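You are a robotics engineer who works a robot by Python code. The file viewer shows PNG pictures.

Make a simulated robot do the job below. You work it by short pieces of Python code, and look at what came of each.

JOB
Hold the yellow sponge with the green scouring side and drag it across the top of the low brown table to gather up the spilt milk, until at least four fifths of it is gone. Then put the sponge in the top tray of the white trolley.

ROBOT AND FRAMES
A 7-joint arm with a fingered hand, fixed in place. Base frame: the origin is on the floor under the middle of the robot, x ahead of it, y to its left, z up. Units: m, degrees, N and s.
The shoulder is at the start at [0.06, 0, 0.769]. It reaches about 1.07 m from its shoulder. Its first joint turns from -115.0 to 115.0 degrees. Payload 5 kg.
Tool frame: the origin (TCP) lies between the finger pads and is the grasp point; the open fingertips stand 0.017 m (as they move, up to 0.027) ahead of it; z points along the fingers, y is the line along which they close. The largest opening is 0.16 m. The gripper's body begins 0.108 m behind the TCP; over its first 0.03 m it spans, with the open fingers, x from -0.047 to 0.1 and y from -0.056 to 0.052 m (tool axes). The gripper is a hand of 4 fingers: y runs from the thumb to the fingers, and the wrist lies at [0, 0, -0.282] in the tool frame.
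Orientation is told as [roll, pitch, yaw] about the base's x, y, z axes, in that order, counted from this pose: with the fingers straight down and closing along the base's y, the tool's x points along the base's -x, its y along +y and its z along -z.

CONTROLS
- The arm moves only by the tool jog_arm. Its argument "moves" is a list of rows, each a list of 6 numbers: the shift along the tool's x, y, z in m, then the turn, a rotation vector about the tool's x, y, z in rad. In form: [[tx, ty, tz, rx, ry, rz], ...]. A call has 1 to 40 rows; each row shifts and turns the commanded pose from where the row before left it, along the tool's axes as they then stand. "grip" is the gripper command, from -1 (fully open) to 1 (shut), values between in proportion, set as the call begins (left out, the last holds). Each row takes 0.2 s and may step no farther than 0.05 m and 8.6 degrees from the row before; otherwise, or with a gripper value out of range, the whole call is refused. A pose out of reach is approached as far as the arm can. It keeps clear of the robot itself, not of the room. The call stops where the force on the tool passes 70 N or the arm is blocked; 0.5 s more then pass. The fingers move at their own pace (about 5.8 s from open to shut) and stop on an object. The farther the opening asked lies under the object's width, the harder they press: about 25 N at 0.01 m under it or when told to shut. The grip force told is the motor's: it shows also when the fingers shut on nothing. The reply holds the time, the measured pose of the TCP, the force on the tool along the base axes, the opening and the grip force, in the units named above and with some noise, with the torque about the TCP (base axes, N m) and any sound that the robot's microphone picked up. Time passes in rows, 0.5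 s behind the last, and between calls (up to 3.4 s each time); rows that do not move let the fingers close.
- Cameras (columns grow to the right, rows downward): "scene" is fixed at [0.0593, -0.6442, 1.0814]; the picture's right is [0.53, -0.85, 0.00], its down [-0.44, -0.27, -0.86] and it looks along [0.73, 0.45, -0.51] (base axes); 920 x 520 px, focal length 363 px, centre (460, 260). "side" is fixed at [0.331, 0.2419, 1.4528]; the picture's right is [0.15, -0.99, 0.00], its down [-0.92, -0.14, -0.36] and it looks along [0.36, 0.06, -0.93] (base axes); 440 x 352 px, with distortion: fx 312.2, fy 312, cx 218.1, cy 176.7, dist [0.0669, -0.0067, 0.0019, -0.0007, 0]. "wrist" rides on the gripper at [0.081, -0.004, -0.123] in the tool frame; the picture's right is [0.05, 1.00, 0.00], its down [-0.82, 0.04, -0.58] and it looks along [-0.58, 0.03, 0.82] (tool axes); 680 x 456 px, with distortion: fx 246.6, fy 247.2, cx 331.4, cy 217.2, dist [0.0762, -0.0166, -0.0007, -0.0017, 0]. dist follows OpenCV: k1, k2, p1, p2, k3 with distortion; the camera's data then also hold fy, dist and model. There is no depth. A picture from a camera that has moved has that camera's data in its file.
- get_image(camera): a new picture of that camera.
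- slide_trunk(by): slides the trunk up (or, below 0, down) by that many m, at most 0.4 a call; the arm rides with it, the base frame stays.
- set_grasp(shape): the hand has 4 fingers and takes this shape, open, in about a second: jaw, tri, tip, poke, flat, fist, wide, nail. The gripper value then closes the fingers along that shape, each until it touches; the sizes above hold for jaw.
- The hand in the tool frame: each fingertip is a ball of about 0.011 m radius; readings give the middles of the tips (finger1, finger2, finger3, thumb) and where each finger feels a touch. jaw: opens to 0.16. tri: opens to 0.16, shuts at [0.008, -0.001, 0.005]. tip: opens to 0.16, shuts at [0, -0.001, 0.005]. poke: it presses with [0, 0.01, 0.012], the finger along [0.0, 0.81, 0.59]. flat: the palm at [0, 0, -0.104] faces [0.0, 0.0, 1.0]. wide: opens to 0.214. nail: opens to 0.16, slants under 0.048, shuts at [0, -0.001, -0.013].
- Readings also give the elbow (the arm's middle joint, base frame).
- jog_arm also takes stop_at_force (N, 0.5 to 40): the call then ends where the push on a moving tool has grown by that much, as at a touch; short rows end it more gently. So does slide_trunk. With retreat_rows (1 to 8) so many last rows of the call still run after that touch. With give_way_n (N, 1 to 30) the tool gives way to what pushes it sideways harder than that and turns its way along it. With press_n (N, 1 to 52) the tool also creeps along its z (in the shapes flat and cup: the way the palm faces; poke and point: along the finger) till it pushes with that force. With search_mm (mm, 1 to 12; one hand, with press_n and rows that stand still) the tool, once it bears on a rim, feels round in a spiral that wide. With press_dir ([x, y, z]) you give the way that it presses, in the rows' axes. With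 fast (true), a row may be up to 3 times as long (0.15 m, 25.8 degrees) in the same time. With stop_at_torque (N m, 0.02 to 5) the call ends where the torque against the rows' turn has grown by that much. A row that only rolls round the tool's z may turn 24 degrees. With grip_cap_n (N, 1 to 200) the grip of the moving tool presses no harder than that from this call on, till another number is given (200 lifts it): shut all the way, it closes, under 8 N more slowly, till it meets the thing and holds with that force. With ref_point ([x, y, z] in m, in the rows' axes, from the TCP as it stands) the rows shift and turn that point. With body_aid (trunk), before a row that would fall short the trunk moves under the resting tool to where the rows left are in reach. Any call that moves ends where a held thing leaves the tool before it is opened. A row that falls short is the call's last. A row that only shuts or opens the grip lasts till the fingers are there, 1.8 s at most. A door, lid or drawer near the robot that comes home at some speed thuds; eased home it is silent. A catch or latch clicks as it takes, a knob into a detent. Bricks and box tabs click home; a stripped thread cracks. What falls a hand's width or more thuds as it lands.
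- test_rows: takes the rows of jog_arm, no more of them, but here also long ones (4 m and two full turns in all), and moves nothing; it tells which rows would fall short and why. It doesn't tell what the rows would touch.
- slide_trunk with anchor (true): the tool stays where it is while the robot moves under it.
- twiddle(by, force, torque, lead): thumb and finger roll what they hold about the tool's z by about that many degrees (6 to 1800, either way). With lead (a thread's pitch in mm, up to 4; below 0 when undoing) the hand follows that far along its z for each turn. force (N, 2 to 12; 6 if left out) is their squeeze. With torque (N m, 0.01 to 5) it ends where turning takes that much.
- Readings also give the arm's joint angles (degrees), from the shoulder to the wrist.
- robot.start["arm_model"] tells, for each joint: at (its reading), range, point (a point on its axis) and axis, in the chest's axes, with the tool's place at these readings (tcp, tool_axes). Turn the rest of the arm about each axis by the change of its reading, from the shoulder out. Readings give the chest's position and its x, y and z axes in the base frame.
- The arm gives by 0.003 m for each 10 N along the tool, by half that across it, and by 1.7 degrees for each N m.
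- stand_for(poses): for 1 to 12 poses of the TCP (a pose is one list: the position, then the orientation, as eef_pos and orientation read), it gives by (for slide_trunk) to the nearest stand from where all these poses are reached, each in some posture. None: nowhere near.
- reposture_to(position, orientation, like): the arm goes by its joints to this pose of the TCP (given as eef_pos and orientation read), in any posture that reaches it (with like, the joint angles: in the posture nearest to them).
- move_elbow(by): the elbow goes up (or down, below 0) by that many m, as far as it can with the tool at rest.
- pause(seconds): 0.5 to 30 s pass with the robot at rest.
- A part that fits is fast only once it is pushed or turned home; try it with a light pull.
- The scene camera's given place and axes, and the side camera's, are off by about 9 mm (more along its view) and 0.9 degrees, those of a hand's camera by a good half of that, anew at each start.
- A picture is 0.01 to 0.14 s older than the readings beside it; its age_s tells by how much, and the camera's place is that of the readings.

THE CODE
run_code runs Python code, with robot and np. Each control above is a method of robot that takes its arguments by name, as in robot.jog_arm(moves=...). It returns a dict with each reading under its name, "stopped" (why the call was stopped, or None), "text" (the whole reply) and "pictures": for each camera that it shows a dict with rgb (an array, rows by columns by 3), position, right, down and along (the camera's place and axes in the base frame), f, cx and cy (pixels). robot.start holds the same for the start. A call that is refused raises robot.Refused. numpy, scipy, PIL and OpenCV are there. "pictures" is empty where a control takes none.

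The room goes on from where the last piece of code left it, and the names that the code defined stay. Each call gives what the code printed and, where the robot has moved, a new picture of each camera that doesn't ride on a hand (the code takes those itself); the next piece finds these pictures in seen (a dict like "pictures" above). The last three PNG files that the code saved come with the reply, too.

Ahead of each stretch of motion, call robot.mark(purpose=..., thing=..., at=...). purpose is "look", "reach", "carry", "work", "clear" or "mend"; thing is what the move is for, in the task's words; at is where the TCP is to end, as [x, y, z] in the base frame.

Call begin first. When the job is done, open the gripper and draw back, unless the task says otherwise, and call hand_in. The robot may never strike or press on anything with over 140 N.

Request:
begin()

```text
The code runs in /workdir/runs/start0.
clock: 0.0
eef_pos: [0.2977, 0.3901, 0.853]
orientation: [0.0, -0.1, 0.0]
force: [-0.4, -0.1, -0.9]
moment: [0.0, 0.01, -0.01]
width: 0.1598
grip_force: 0.0
shape: jaw
fingertips: [[0.0299, 0.0907, 0.0074], [-0.0003, 0.0907, 0.0065], [-0.0296, 0.0894, 0.0068], [-0.0007, -0.0927, 0.0037]]
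joint angles: [-39.3, 3.6, 20.2, 95.1, -31.1, 97.9, -60.3]
elbow: [0.097, 0.0493, 1.1493]
trunk travel left (down, up): [-0.378, 0.612]
chest position: [-0.0003, 0.0003, 0.769]
chest axes: [[1.0, 0.0004, 0.0], [-0.0004, 1.0, -0.0002], [0.0, 0.0002, 1.0]]
at 0 s; pictures: scene, side
```

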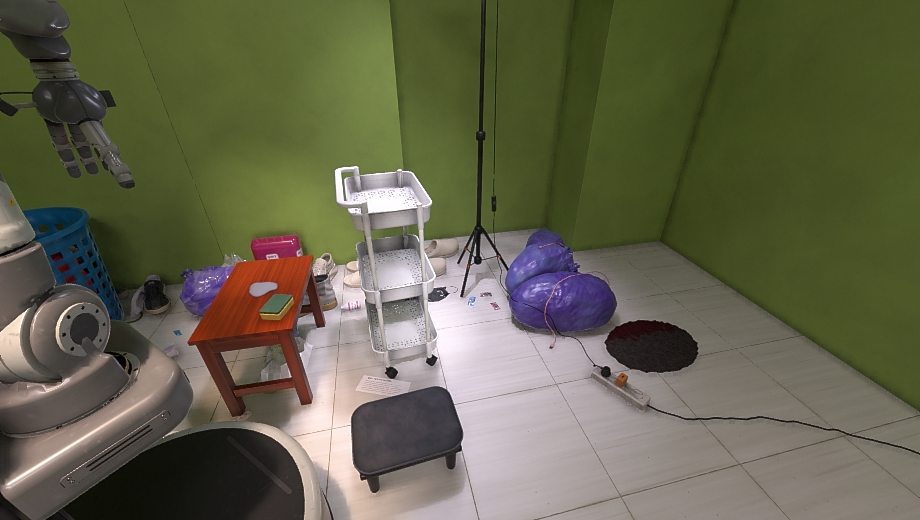

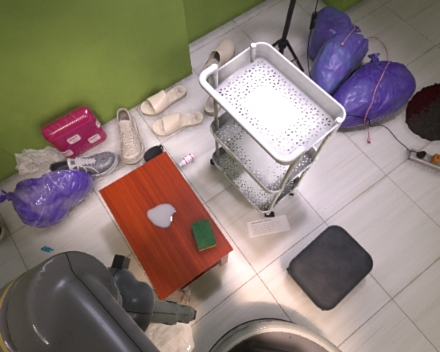

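```python
from PIL import Image
import cv2, json
st=robot.start
print({k:(v if k!='pictures' else None) for k,v in st.items()})
for c,p in st['pictures'].items(): print(c,{k:v for k,v in p.items() if k!='rgb'})
w=robot.get_image(camera='wrist')
print(w.keys())
W0=w['pictures']['wrist']; print({k:v for k,v in W0.items() if k!='rgb'})
Image.fromarray(W0['rgb']).resize((1360,912),Image.LANCZOS).save('w0.png')
def crop(p,box,s,name):
    im=Image.fromarray(p['rgb']).crop(box); im=im.resize((im.width*s,im.height*s),Image.BICUBIC); im.save(name)
SC0=st['pictures']['scene']; SD0=st['pictures']['side']
crop(SC0,(170,150,460,430),4,'sc.png'); crop(SD0,(80,130,260,310),6,'sd.png')
```

```text
{'stopped': None, 'text': 'clock: 0.0\neef_pos: [0.2977, 0.3901, 0.853]\norientation: [0.0, -0.1, 0.0]\nforce: [-0.4, -0.1, -0.9]\nmoment: [0.0, 0.01, -0.01]\nwidth: 0.1598\ngrip_force: 0.0\nshape: jaw\nfingertips: [[0.0299, 0.0907, 0.0074], [-0.0003, 0.0907, 0.0065], [-0.0296, 0.0894, 0.0068], [-0.0007, -0.0927, 0.0037]]\njoint angles: [-39.3, 3.6, 20.2, 95.1, -31.1, 97.9, -60.3]\nelbow: [0.097, 0.0493, 1.1493]\ntrunk travel left (down, up): [-0.378, 0.612]\nchest position: [-0.0003, 0.0003, 0.769]\nchest axes: [[1.0, 0.0004, 0.0], [-0.0004, 1.0, -0.0002], [0.0, 0.0002, 1.0]]', 'clock': 0.0, 'eef_pos': [0.2977, 0.3901, 0.853], 'orientation': [0.0, -0.1, 0.0], 'force': [-0.4, -0.1, -0.9], 'moment': [0.0, 0.01, -0.01], 'width': 0.1598, 'grip_force': 0.0, 'shape': 'jaw', 'fingertips': [[0.0299, 0.0907, 0.0074], [-0.0003, 0.0907, 0.0065], [-0.0296, 0.0894, 0.0068], [-0.0007, -0.0927, 0.0037]], 'joint angles': [-39.3, 3.6, 20.2, 95.1, -31.1, 97.9, -60.3], 'elbow': [0.097, 0.0493, 1.1493], 'trunk travel left (down, up)': [-0.378, 0.612], 'chest position': [-0.0003, 0.0003, 0.769], 'chest axes': [[1.0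, 0.0004, 0.0], [-0.0004, 1.0, -0.0002], [0.0, 0.0002, 1.0]], 'pictures': None, 'arm_model': {'at': [-39.31, 3.55, 20.2, 95.1, -31.11, 97.94, -60.25], 'range': [[-112.0, 112.0], [-18.0, 155.0], [-147.0, 147.0], [2.0, 147.0], [-164.0, 164.0], [-164.0, 164.0], [-172.0, 172.0]], 'point': [[0.06, -0.0001, -0.0999], [0.06, -0.0001, 0.0001], [0.0655, 0.0044, 0.1159], [0.0985, 0.049, 0.3839], [0.1651, 0.161, 0.4046], [0.2987, 0.3892, 0.3654], [0.2986, 0.3892, 0.2954]], 'axis': [[0.0, 0.0002, -1.0], [-0.6335, 0.7737, 0.0001], [0.0479, 0.0391, 0.9981], [-0.8612, 0.5079, 0.0214], [0.4998, 0.8537, -0.1465], [-0.43, 0.7519, -0.4998], [-0.0003, 0.0003, -1.0]], 'slides': [False, False, False, False, False, False, False], 'tcp': [0.2986, 0.3892, 0.0837], 'tool_axes': [[-1.0, -0.0003, 0.0003], [-0.0003, 1.0, 0.0003], [-0.0003, 0.0003, -1.0]]}}
scene {'position': array([ 0.0593, -0.6442,  1.0814]), 'right': array([ 0.5263, -0.8503,  0.    ]), 'down': array([-0.4372, -0.2706, -0.8577]), 'along': array([ 0.7293,  0.4514, -0.5142]), 'f': 363.1, 'cx': 460.0, 'cy': 260.0, 'age_s': 0.039}
wrist {'position': array([0.2185, 0.3854, 0.9747]), 'right': array([-0.0518,  0.9986, -0.0014]), 'down': array([0.8151, 0.043 , 0.5776]), 'along': array([ 0.5768,  0.0288, -0.8164]), 'f': 246.6, 'cx': 331.4, 'cy': 217.2, 'fy': 247.2, 'dist': array([ 0.0762, -0.0166, -0.0007, -0.0017,  0.    ]), 'model': 'radial', 'age_s': 0.042}
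side {'position': array([0.331 , 0.2419, 1.4528]), 'right': array([ 0.1524, -0.9883,  0.    ]), 'down': array([-0.9216, -0.1421, -0.3613]), 'along': array([ 0.3571,  0.0551, -0.9324]), 'f': 312.2, 'cx': 218.1, 'cy': 176.7, 'fy': 312.0, 'dist': array([ 0.0669, -0.0067,  0.0019, -0.0007,  0.    ]), 'model': 'radial', 'age_s': 0.037}
dict_keys(['stopped', 'text', 'taken', 'pictures'])
{'position': array([0.2185, 0.3854, 0.9747]), 'right': array([-0.0518,  0.9986, -0.0014]), 'down': array([0.8151, 0.043 , 0.5776]), 'along': array([ 0.5768,  0.0288, -0.8164]), 'f': 246.6, 'cx': 331.4, 'cy': 217.2, 'fy': 247.2, 'dist': array([ 0.0762, -0.0166, -0.0007, -0.0017,  0.    ]), 'model': 'radial', 'age_s': 0.042}
at 0 s; pictures: w0.png, sc.png, sd.png
```

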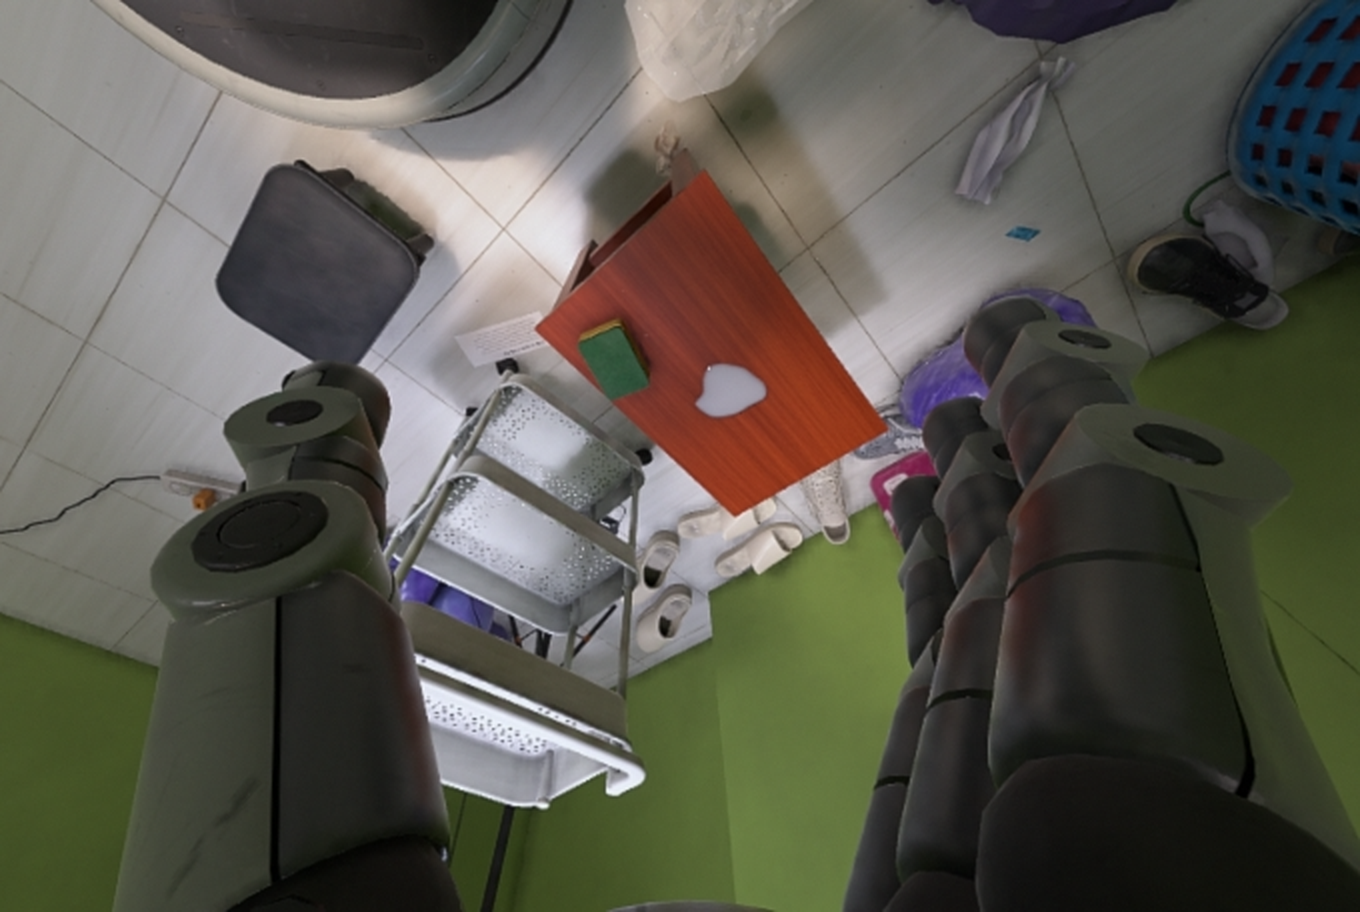

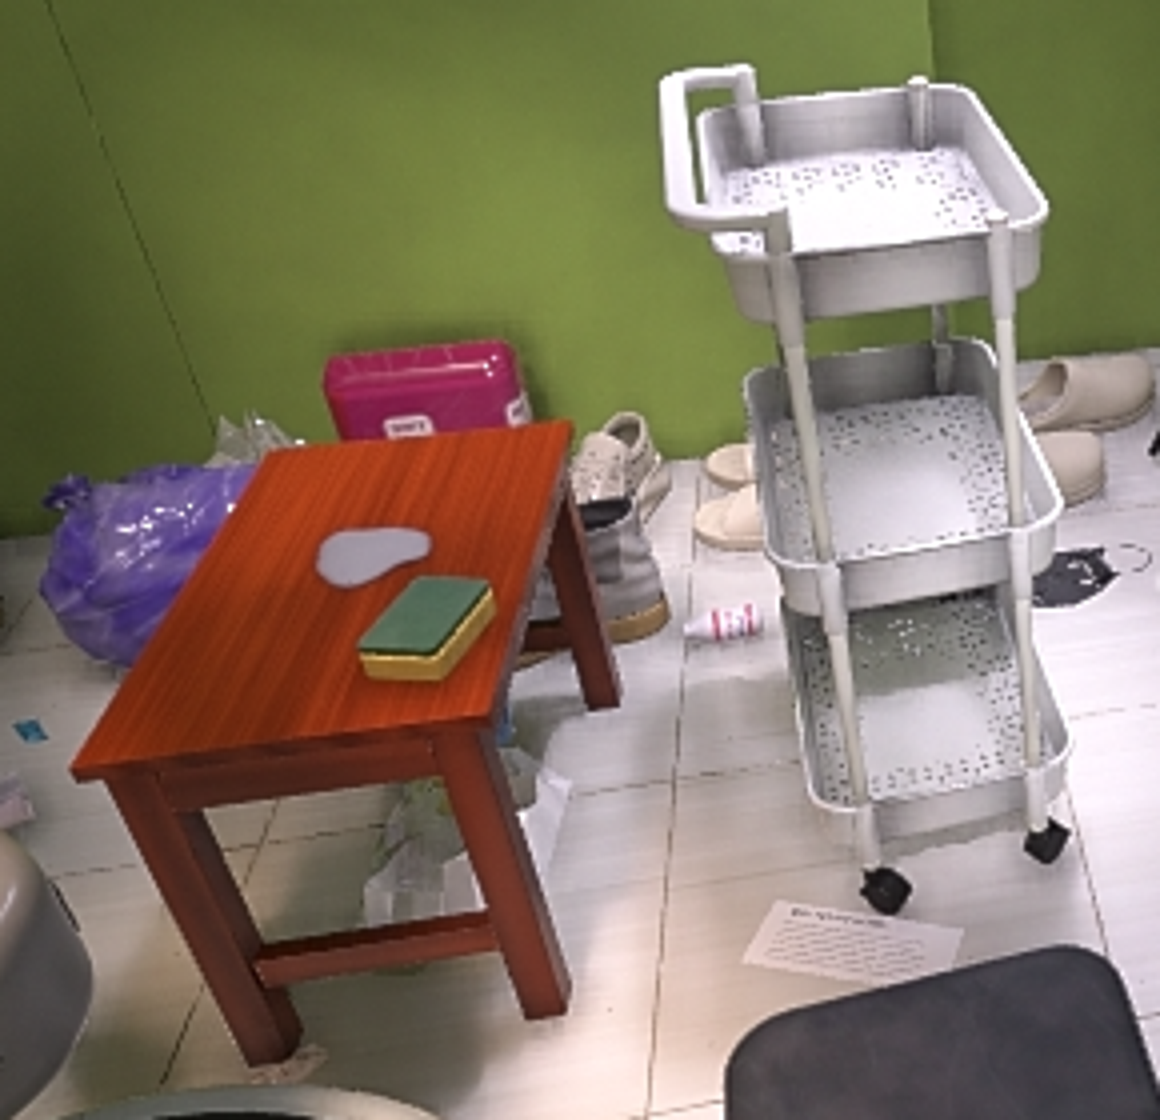

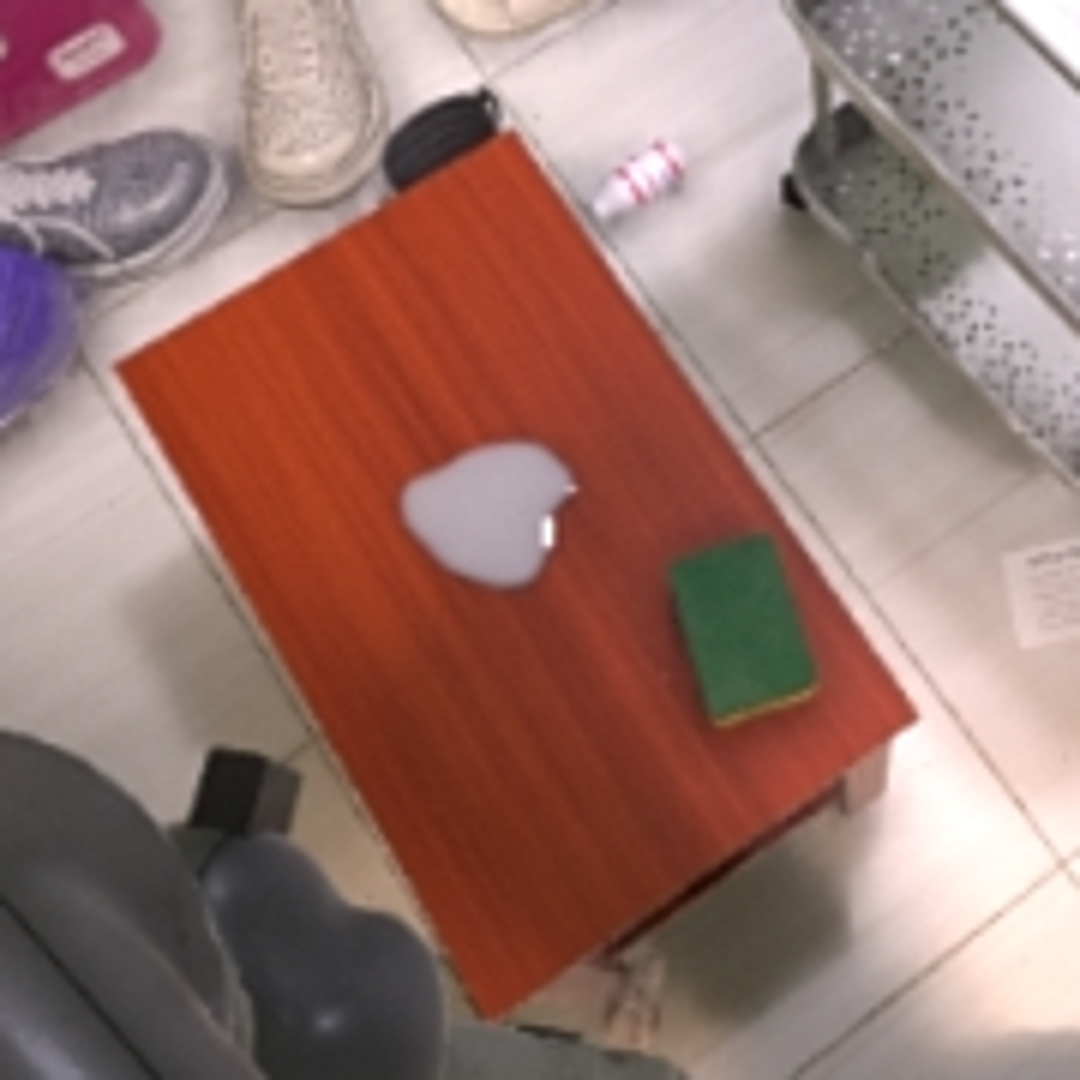

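```python
from scipy.spatial.transform import Rotation as Rot
def KD(p):
    K=np.array([[p['f'],0,p['cx']],[0,p.get('fy',p['f']),p['cy']],[0,0,1.]]); return K,np.array(p.get('dist',np.zeros(5)),float)
def Rc(p): return np.stack([p['right'],p['down'],p['along']],1)
def ray(p,uv):
    K,D=KD(p); n=cv2.undistortPoints(np.array([[uv]],float),K,D)[0,0]
    d=Rc(p)@np.array([n[0],n[1],1]); return np.array(p['position']),d/np.linalg.norm(d)
def proj(p,X):
    K,D=KD(p); X=np.atleast_2d(X); Xc=(X-p['position'])@Rc(p)
    return cv2.projectPoints(Xc.astype(float),np.zeros(3),np.zeros(3),K,D)[0][:,0]
def tri(obs):
    A=np.zeros((3,3));b=np.zeros(3)
    for p,uv in obs:
        o,d=ray(p,uv);M=np.eye(3)-np.outer(d,d);A+=M;b+=M@o
    X=np.linalg.solve(A,b); return X,[np.round(proj(p,X)[0]-uv,1) for p,uv in obs]
def onz(p,uv,z):
    o,d=ray(p,uv); return o+d*(z-o[2])/d[2]
np.set_printoptions(precision=4,suppress=True)
sd=lambda u,v:(80+u/6-.5,130+v/6-.5); sc=lambda u,v:(170+u/4-.5,150+v/4-.5); wr=lambda u,v:(u/2-.5,v/2-.5)
T={'A':(sd(116,368),sc(270,451),wr(887,429)),'B':(sd(510,130),sc(572,421),wr(736,516)),'C':(sd(918,714),sc(492,715),wr(535,328)),'D':(sd(488,1020),sc(73,768),wr(706,170)),
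'sA':(sd(668,563),sc(415,577),wr(649,386)),'sB':(sd(770,531),sc(490,580),wr(612,400)),'sC':(sd(818,684),sc(436,655),wr(579,343)),'sD':(sd(712,721),sc(358,648),wr(620,325))}
for k,(a,b,c) in T.items():
    print(k,*tri([(SD0,a),(SC0,b),(W0,c)]), tri([(SD0,a),(SC0,b)])[0],tri([(W0,c),(SC0,b)])[0])
crop(SD0,(185,25,365,225),5,'sd.png');crop(W0,(260,140,400,230),9,'w0.png');crop(SC0,(235,270,305,330),14,'sc.png')
```

```text
A [0.6345 0.743  0.341 ] [array([-1.6, -0.4]), array([-0.2, -0.2]), array([-2.2, -0.6])] [0.6327 0.736  0.3436] [0.64   0.7541 0.3342]
B [0.8316 0.5387 0.3406] [array([-1.5, -0.3]), array([ 0.3, -0.2]), array([-1.6, -0.7])] [0.828  0.5322 0.3443] [0.8358 0.5455 0.3369]
C [0.499  0.221  0.3426] [array([-1.1, -0.4]), array([-0.3,  0.7]), array([-1.4,  0.5])] [0.498  0.2169 0.3479] [0.5003 0.2242 0.3409]
D [0.3029 0.4316 0.3415] [array([-1.3, -0.5]), array([-1.4,  1. ]), array([-2.3,  1.4])] [0.3038 0.4257 0.3464] [0.304  0.4362 0.3388]
sA [0.5558 0.3775 0.3785] [array([-1.4, -0.2]), array([ 0.6, -0.2]), array([-1.5, -0.7])] [0.5535 0.3728 0.3818] [0.5572 0.3818 0.3764]
sB [0.5846 0.3242 0.3757] [array([-1.9, -0.4]), array([0.2, 0.4]), array([-2.1, -0.1])] [0.5818 0.3173 0.3821] [0.5871 0.3299 0.3727]
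sC [0.5031 0.2819 0.3714] [array([-1.6, -0.6]), array([-0.2,  0.7]), array([-2.1,  0.2])] [0.5011 0.2758 0.3778] [0.5052 0.2868 0.3687]
sD [0.474  0.3367 0.3744] [array([-1.3, -0.8]), array([-0.7,  0.8]), array([-1.9,  0.3])] [0.4727 0.331  0.3799] [0.4764 0.3411 0.3717]
at 0 s; pictures: sd.png, w0.png, sc.png
```

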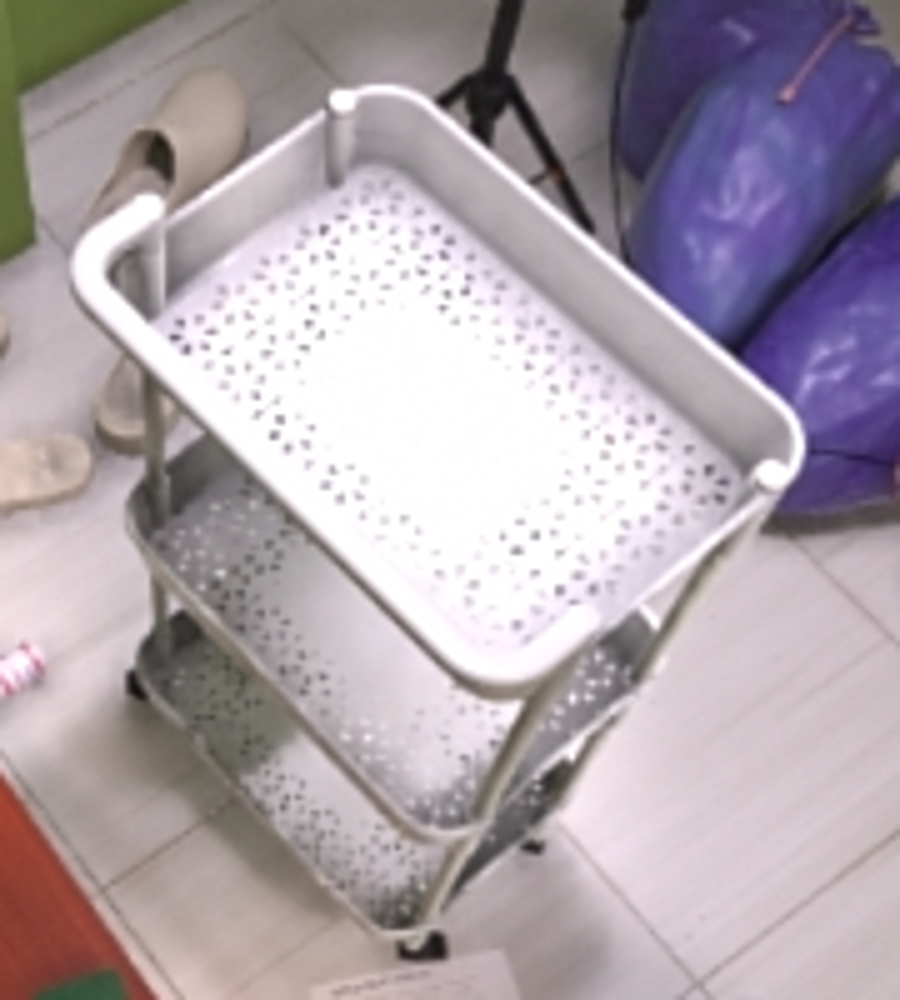

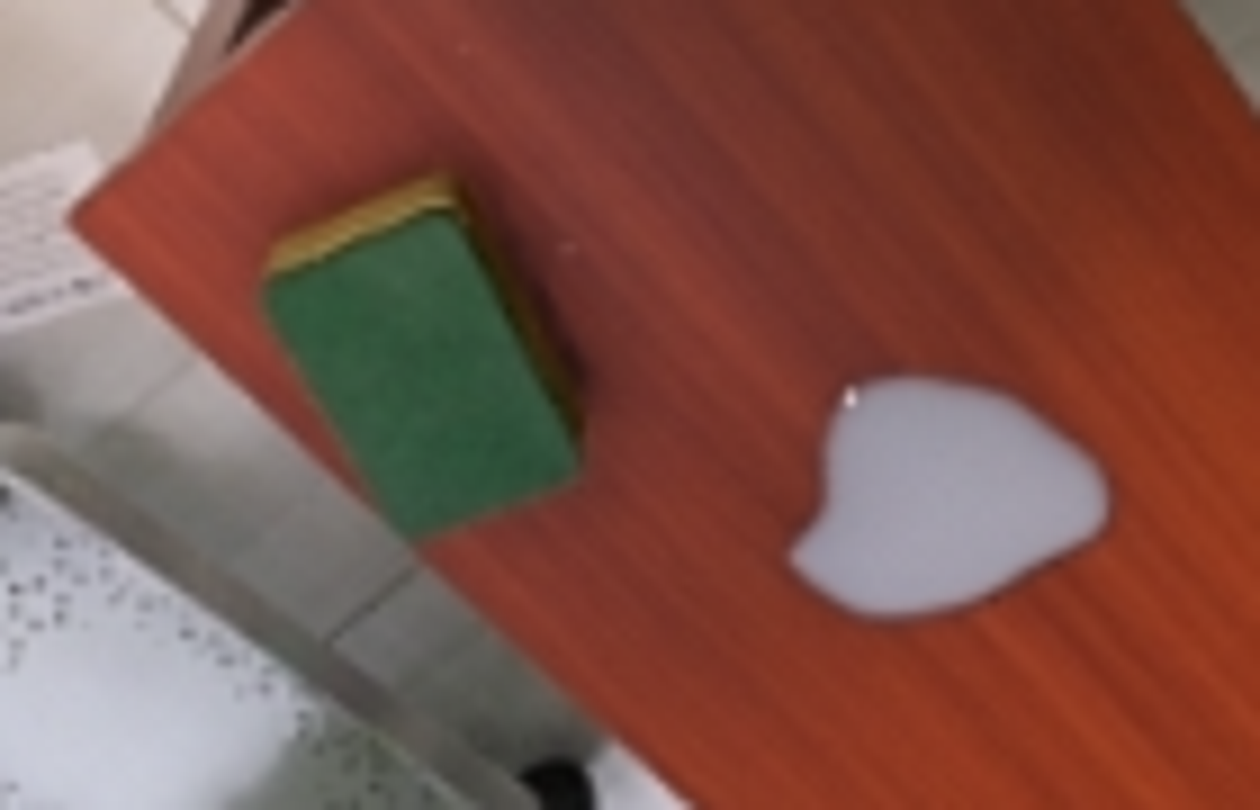

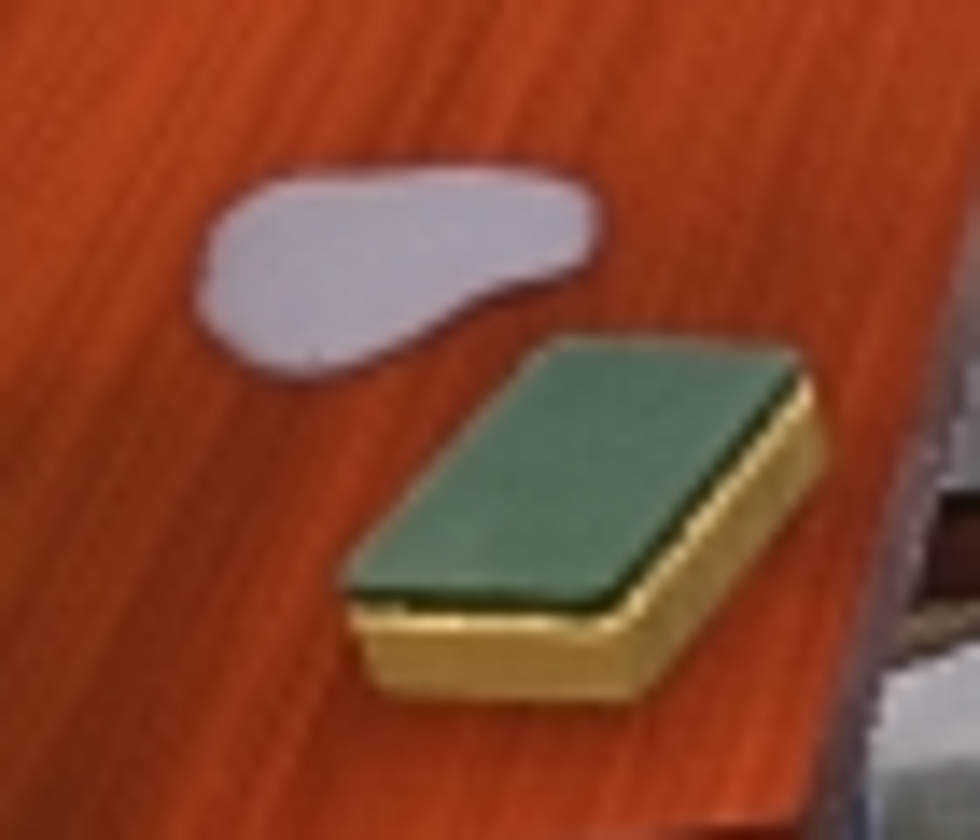

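```python
sd2=lambda u,v:(185+u/5-.5,25+v/5-.5)
P={}
for k,(a,b) in {'farR':(sd2(342,100),sc(918,80)),'nearR':(sd2(770,474),sc(997,213)),'hFar':(sd2(150,205),sc(743,69)),'hNear':(sd2(582,618),sc(778,213)),'postfoot':(sd2(337,184),sc(922,149))}.items():
    P[k],e=tri([(SD0,a),(SC0,b)]);print(k,P[k],e)
print('centre',(P['farR']+P['nearR']+P['hFar']+P['hNear'])/4)
def ortho(p,z,x0=.28,x1=.86,y0=.19,y1=.77,s=1500):
    xs=np.arange(x1,x0,-1/s);ys=np.arange(y1,y0,-1/s)
    X,Y=np.meshgrid(xs,ys,indexing='ij');uv=proj(p,np.stack([X.ravel(),Y.ravel(),np.full(X.size,z)],1)).reshape(*X.shape,2).astype(np.float32)
    im=cv2.remap(p['rgb'],uv[...,0],uv[...,1],cv2.INTER_CUBIC); return im,X,Y
def milk(p,z=.342):
    im,X,Y=ortho(p,z,.48,.68,.37,.57,2000)
    m=(im[...,2].astype(float)>0.75*im[...,0])&(im[...,2]>100)
    return im,np.stack([X[m],Y[m]],1)
ims=[]
u=np.array([np.cos(np.radians(27)),np.sin(np.radians(27))]);v=np.array([-u[1],u[0]])
for p in (SD0,SC0,W0):
    im,pts=milk(p);ims.append(im);print(len(pts)/4e6,pts.mean(0),pts.min(0),pts.max(0),(pts@u).min(),(pts@u).max(),(pts@v).min(),(pts@v).max())
Image.fromarray(np.hstack(ims)).save('m.png')
Image.fromarray(np.hstack([ortho(p,.755,.5,1.15,-.3,.35,1000)[0] for p in (SD0,SC0)])).save('t.png')
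R0=np.diag([-1.,1,-1])
def Rof(o): return Rot.from_euler('xyz',o,degrees=True).as_matrix()@R0
print(robot.stand_for(poses=[[.529,.33,.365,0,0,27],[.68,.55,.365,0,0,27],[.5,.48,.365,0,0,27]]))
print(robot.stand_for(poses=[[.78,.03,.72,0,0,40],[.78,.03,.9,0,0,40],[.58,.4,.9,0,0,40]]))
```

```text
farR [1.079  0.2499 0.6778] [array([-1.1,  1.6]), array([ 1.1, -1.1])]
nearR [ 0.8458 -0.0191  0.6816] [array([-1. ,  1.2]), array([ 1., -1.])]
hFar [0.9624 0.3528 0.7008] [array([-0.9,  1.5]), array([ 1.1, -0.9])]
hNear [0.7302 0.0825 0.6994] [array([-0.9,  1.3]), array([ 1.2, -0.9])]
postfoot [1.0711 0.2454 0.6139] [array([-1. ,  1.5]), array([ 1.1, -1. ])]
centre [0.9044 0.1665 0.6899]
0.0062785 [0.5807 0.486 ] [0.536  0.3705] [0.68  0.541] 0.6893066544299655 0.7804437835979552 0.021404377388918018 0.22105789013682808
0.005836 [0.5804 0.4966] [0.509  0.3715] [0.6235 0.548 ] 0.6221797914651476 0.7803612248166313 0.09992775936856024 0.22682397083111575
0.006433 [0.5819 0.5   ] [0.538  0.4535] [0.6265 0.554 ] 0.6947121042386127 0.7853466330761204 0.1289277541643311 0.2315059987019268
{'stopped': None, 'text': 'by: None', 'by': None, 'pictures': {}}
{'stopped': None, 'text': 'by: 0.3', 'by': 0.3, 'pictures': {}}
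at 0 s; pictures: scene, side, m.png, t.png
```

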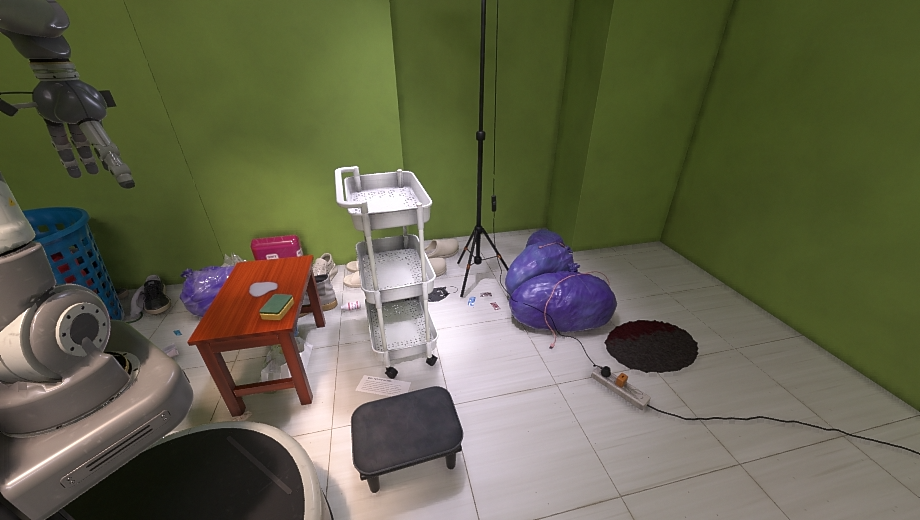

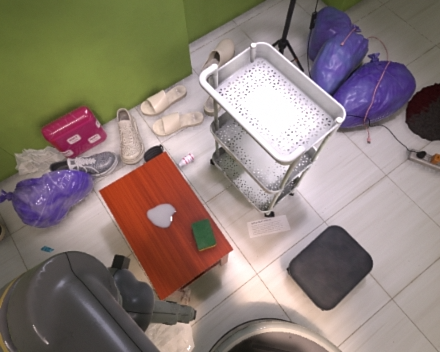

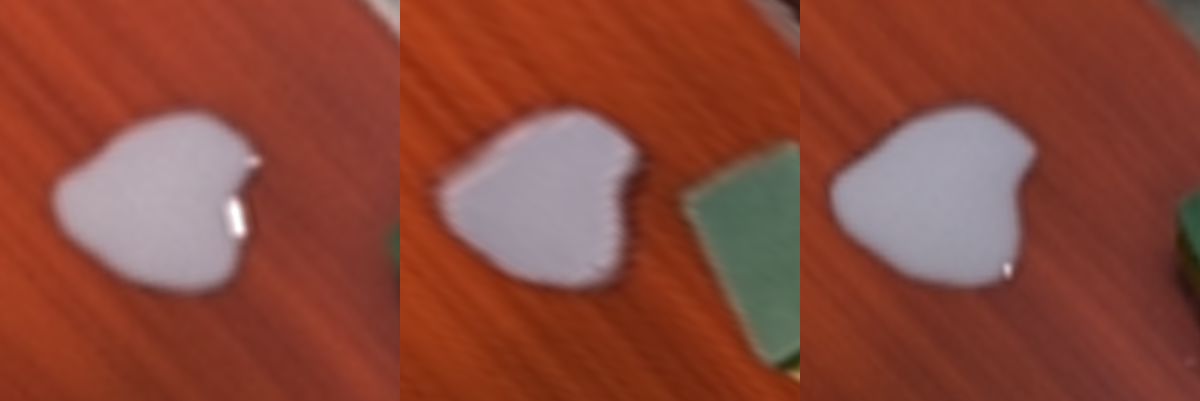

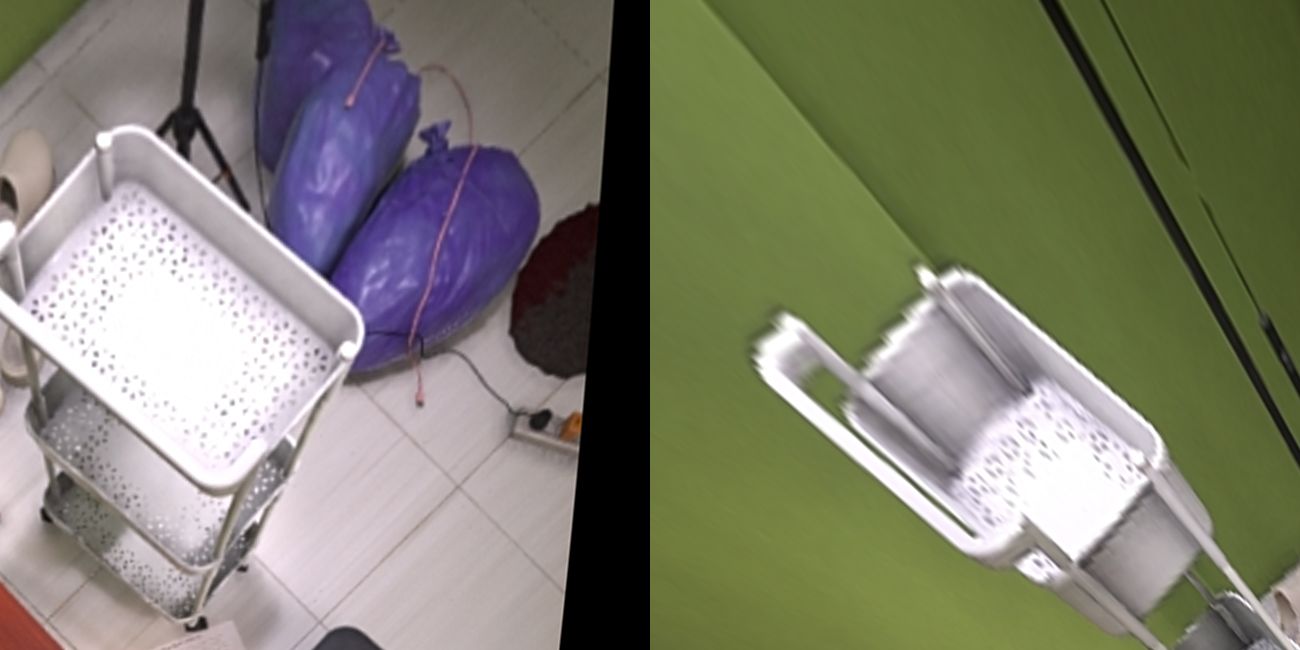

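```python
def rel(p0,Ra,p1,Rb):
    return list(Ra.T@(np.array(p1)-p0))+list(Rot.from_matrix(Ra.T@Rb).as_rotvec())
def rows_of(p0,Ra,poses):
    out=[];p0=np.array(p0,float)
    for p,R in poses:
        out.append([float(x) for x in rel(p0,Ra,p,R)]);p0=np.array(p,float);Ra=R
    return out
UV=lambda a,b,z:np.r_[a*u+b*v,z]
p0=np.array(st['eef_pos']);Ra=Rof(st['orientation']);Rg=Rof([0,0,27])
way=[([.529,.33,.47],Rg),([.529,.33,.37],Rg)]+[(UV(a,b,.37),Rg) for a,b in [(.715,.08),(.715,.26),(.76,.26),(.76,.09)]]
print(robot.test_rows(moves=rows_of(p0,Ra,way))['text'])
for a,b in [(.715,.26),(.76,.22),(.76,.26),(.78,.26)]:
    print(a,b,robot.stand_for(poses=[list(UV(a,b,.37))+[0,0,27]])['by'])
for pt in [(.82,.08),(.845,.1),(.87,.13),(.9,.165)]:
    print(pt,[robot.stand_for(poses=[[*pt,.62,0,-t,15],[*pt,.75,0,-t,15]])['by'] for t in (0,5,10,15,20)])
am=st['arm_model'];pp=np.array(am['point']);print(np.linalg.norm(pp[3]-pp[1]),np.linalg.norm(pp[5]-pp[3]))
crop(SC0,(325,155,445,245),9,'sc.png');crop(W0,(180,250,340,420),6,'w0.png')
```

```text
every row is in reach
fingertips at the last pose, as now bent (base frame): [[0.569, 0.491, 0.362], [0.595, 0.505, 0.362], [0.622, 0.518, 0.362], [0.678, 0.343, 0.365]]
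0.715 0.26 -0.1
0.76 0.22 None
0.76 0.26 None
0.78 0.26 None
(0.82, 0.08) [None, 0.2, 0.2, 0.2, 0.1]
(0.845, 0.1) [None, None, None, 0.2, 0.1]
(0.87, 0.13) [None, None, None, None, 0.1]
(0.9, 0.165) [None, None, None, None, None]
0.388838655485794 0.3951687361115502
at 0 s; pictures: scene, side, sc.png, w0.png
```

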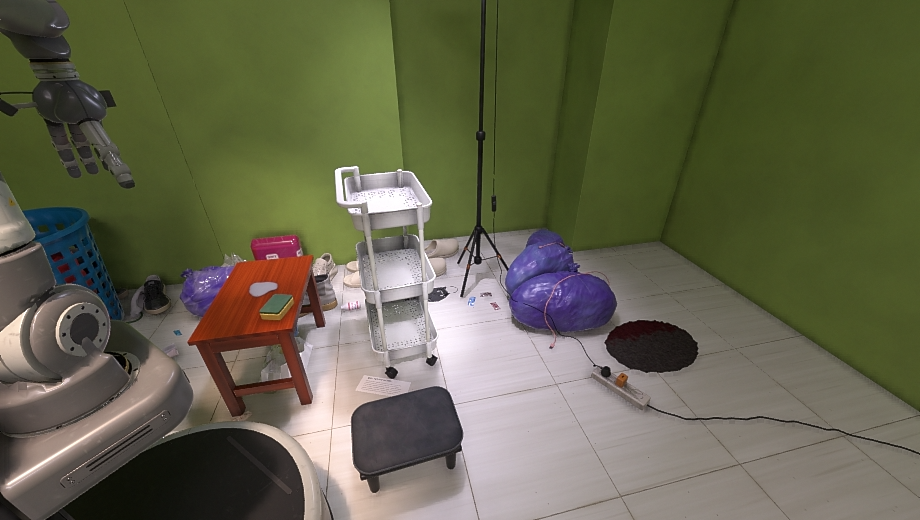

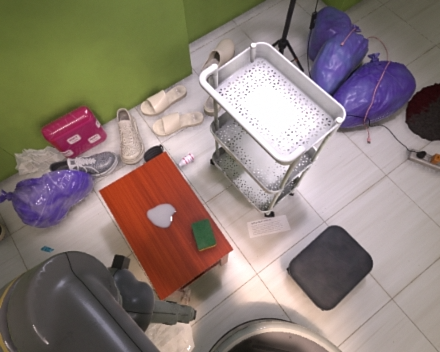

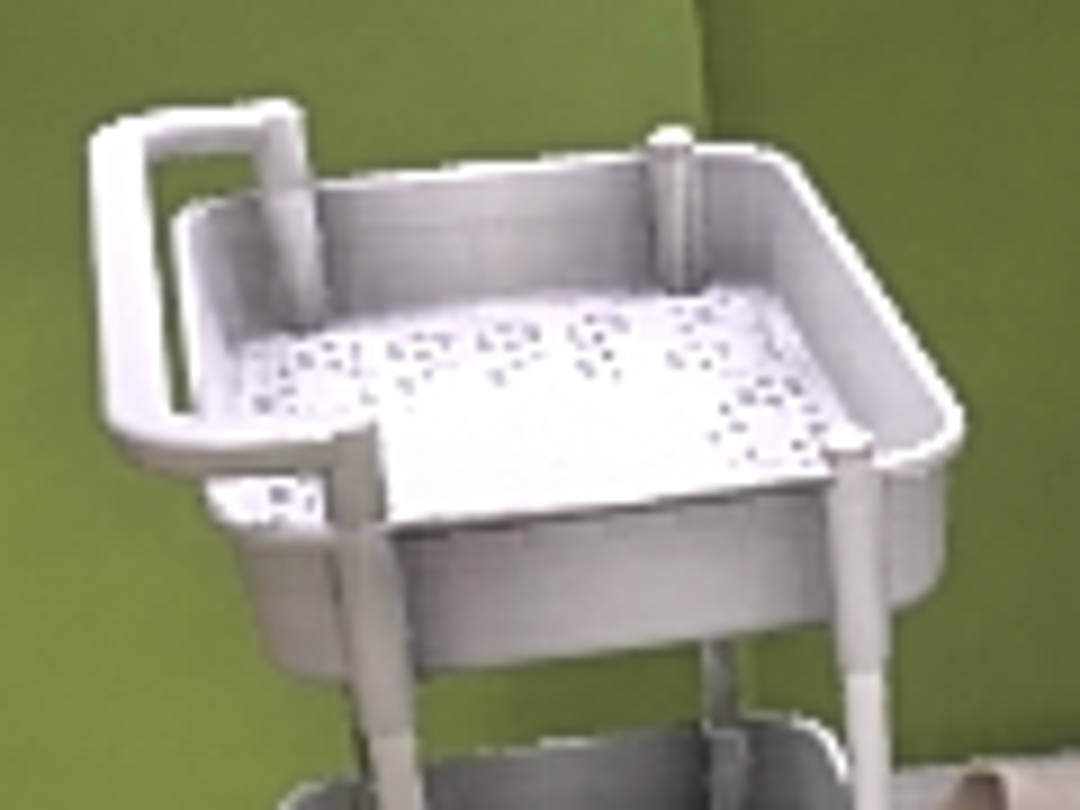

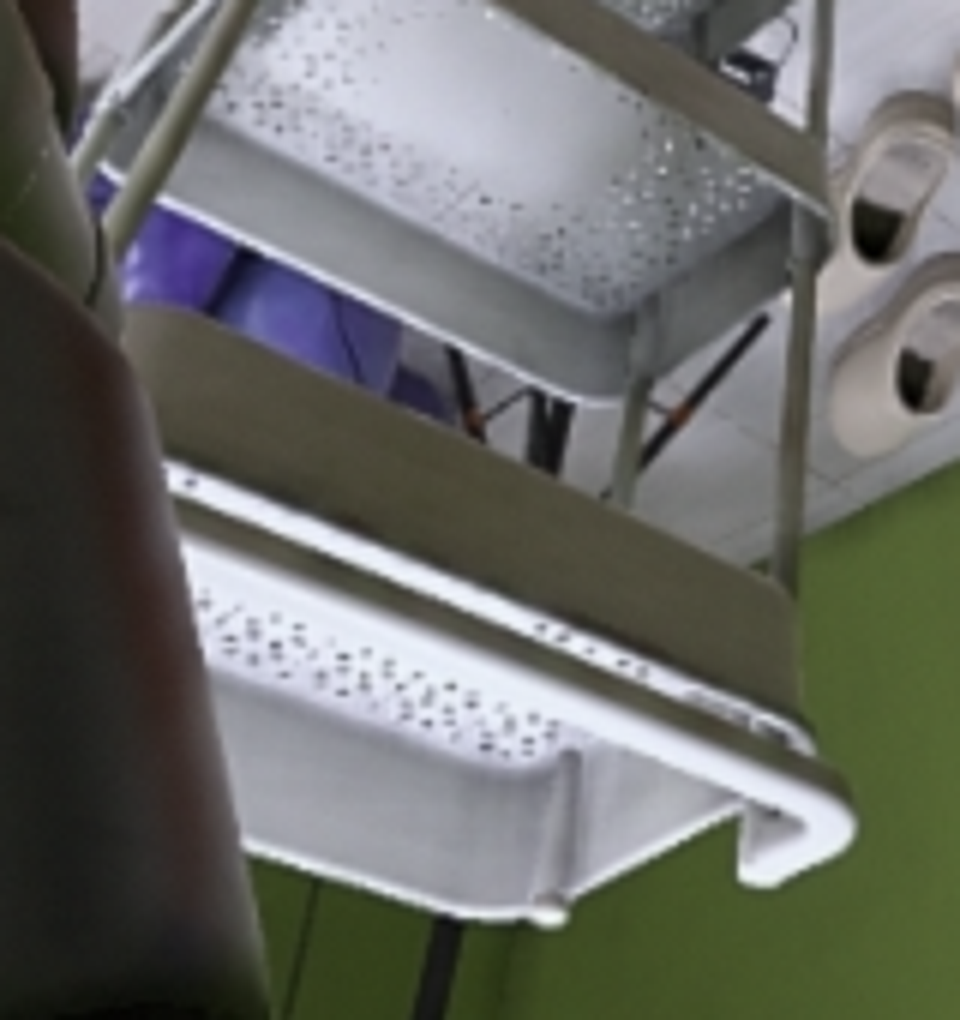

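```python
from scipy.spatial.transform import Slerp
def ease(n,a=.25):
    t=(np.arange(n)+.5)/n; w=np.minimum(1,np.minimum(t,1-t)/a); return np.cumsum(w)/w.sum()
def bez(cp,s):
    cp=np.array(cp,float);t=np.linspace(0,1,400)[:,None];L=[np.tile(c,(400,1)) for c in cp]
    while len(L)>1: L=[(1-t)*a+t*b for a,b in zip(L[:-1],L[1:])]
    C=L[0];d=np.r_[0,np.cumsum(np.linalg.norm(np.diff(C,axis=0),axis=1))]
    return np.stack([np.interp(s*d[-1],d,C[:,i]) for i in range(3)],1)
def curve(cp,Ra,Rb,n,a=.25):
    s=ease(n,a);Ps=bez(cp,s);Rs=Slerp([0,1],Rot.from_matrix([Ra,Rb]))(np.clip(s,0,1)).as_matrix()
    return rows_of(cp[0],Ra,list(zip(Ps,Rs)))
Rg=Rof([0,-5,27]);pre=np.array([.527,.330,.45])
rows=curve([p0,[.5,.335,.66],pre],Ra,Rg,14)
print(max(np.linalg.norm(r[:3]) for r in rows),robot.test_rows(moves=rows)['text'])
robot.mark(purpose='reach',thing='yellow sponge',at=[.529,.33,.372])
r=robot.jog_arm(moves=rows,grip=-0.15);print(r['text'])
W1=robot.get_image(camera='wrist')['pictures']['wrist']
Image.fromarray(W1['rgb']).resize((1360,912),Image.LANCZOS).save('w.png')
```

```text
0.04514716515377002 every row is in reach
fingertips at the last pose, as now bent (base frame): [[0.46, 0.396, 0.44], [0.486, 0.41, 0.443], [0.513, 0.423, 0.445], [0.569, 0.248, 0.445]]
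clock: 3.2
eef_pos: [0.5249, 0.3288, 0.4493]
orientation: [-0.2, -4.8, 27.1]
force: [-0.6, -0.2, -0.5]
moment: [0.03, -0.01, 0.02]
width: 0.0916
grip_force: 0.0
shape: jaw
fingertips: [[0.0292, 0.056, 0.006], [-0.0001, 0.0559, 0.0058], [-0.0299, 0.0562, 0.0054], [-0.0001, -0.0583, 0.0046]]
joint angles: [-25.7, 42.9, 12.6, 102.8, -27.6, 36.5, -76.5]
elbow: [0.3185, 0.1348, 1.0253]
joints allow a turn about the tool's z of: [330.0, -120.0]
trunk travel left (down, up): [-0.378, 0.612]
chest position: [-0.0002, 0.0003, 0.769]
chest axes: [[1.0, 0.0, -0.0002], [0.0, 1.0, -0.0001], [0.0002, 0.0001, 1.0]]
at 3 s; pictures: scene, side, w.png
```

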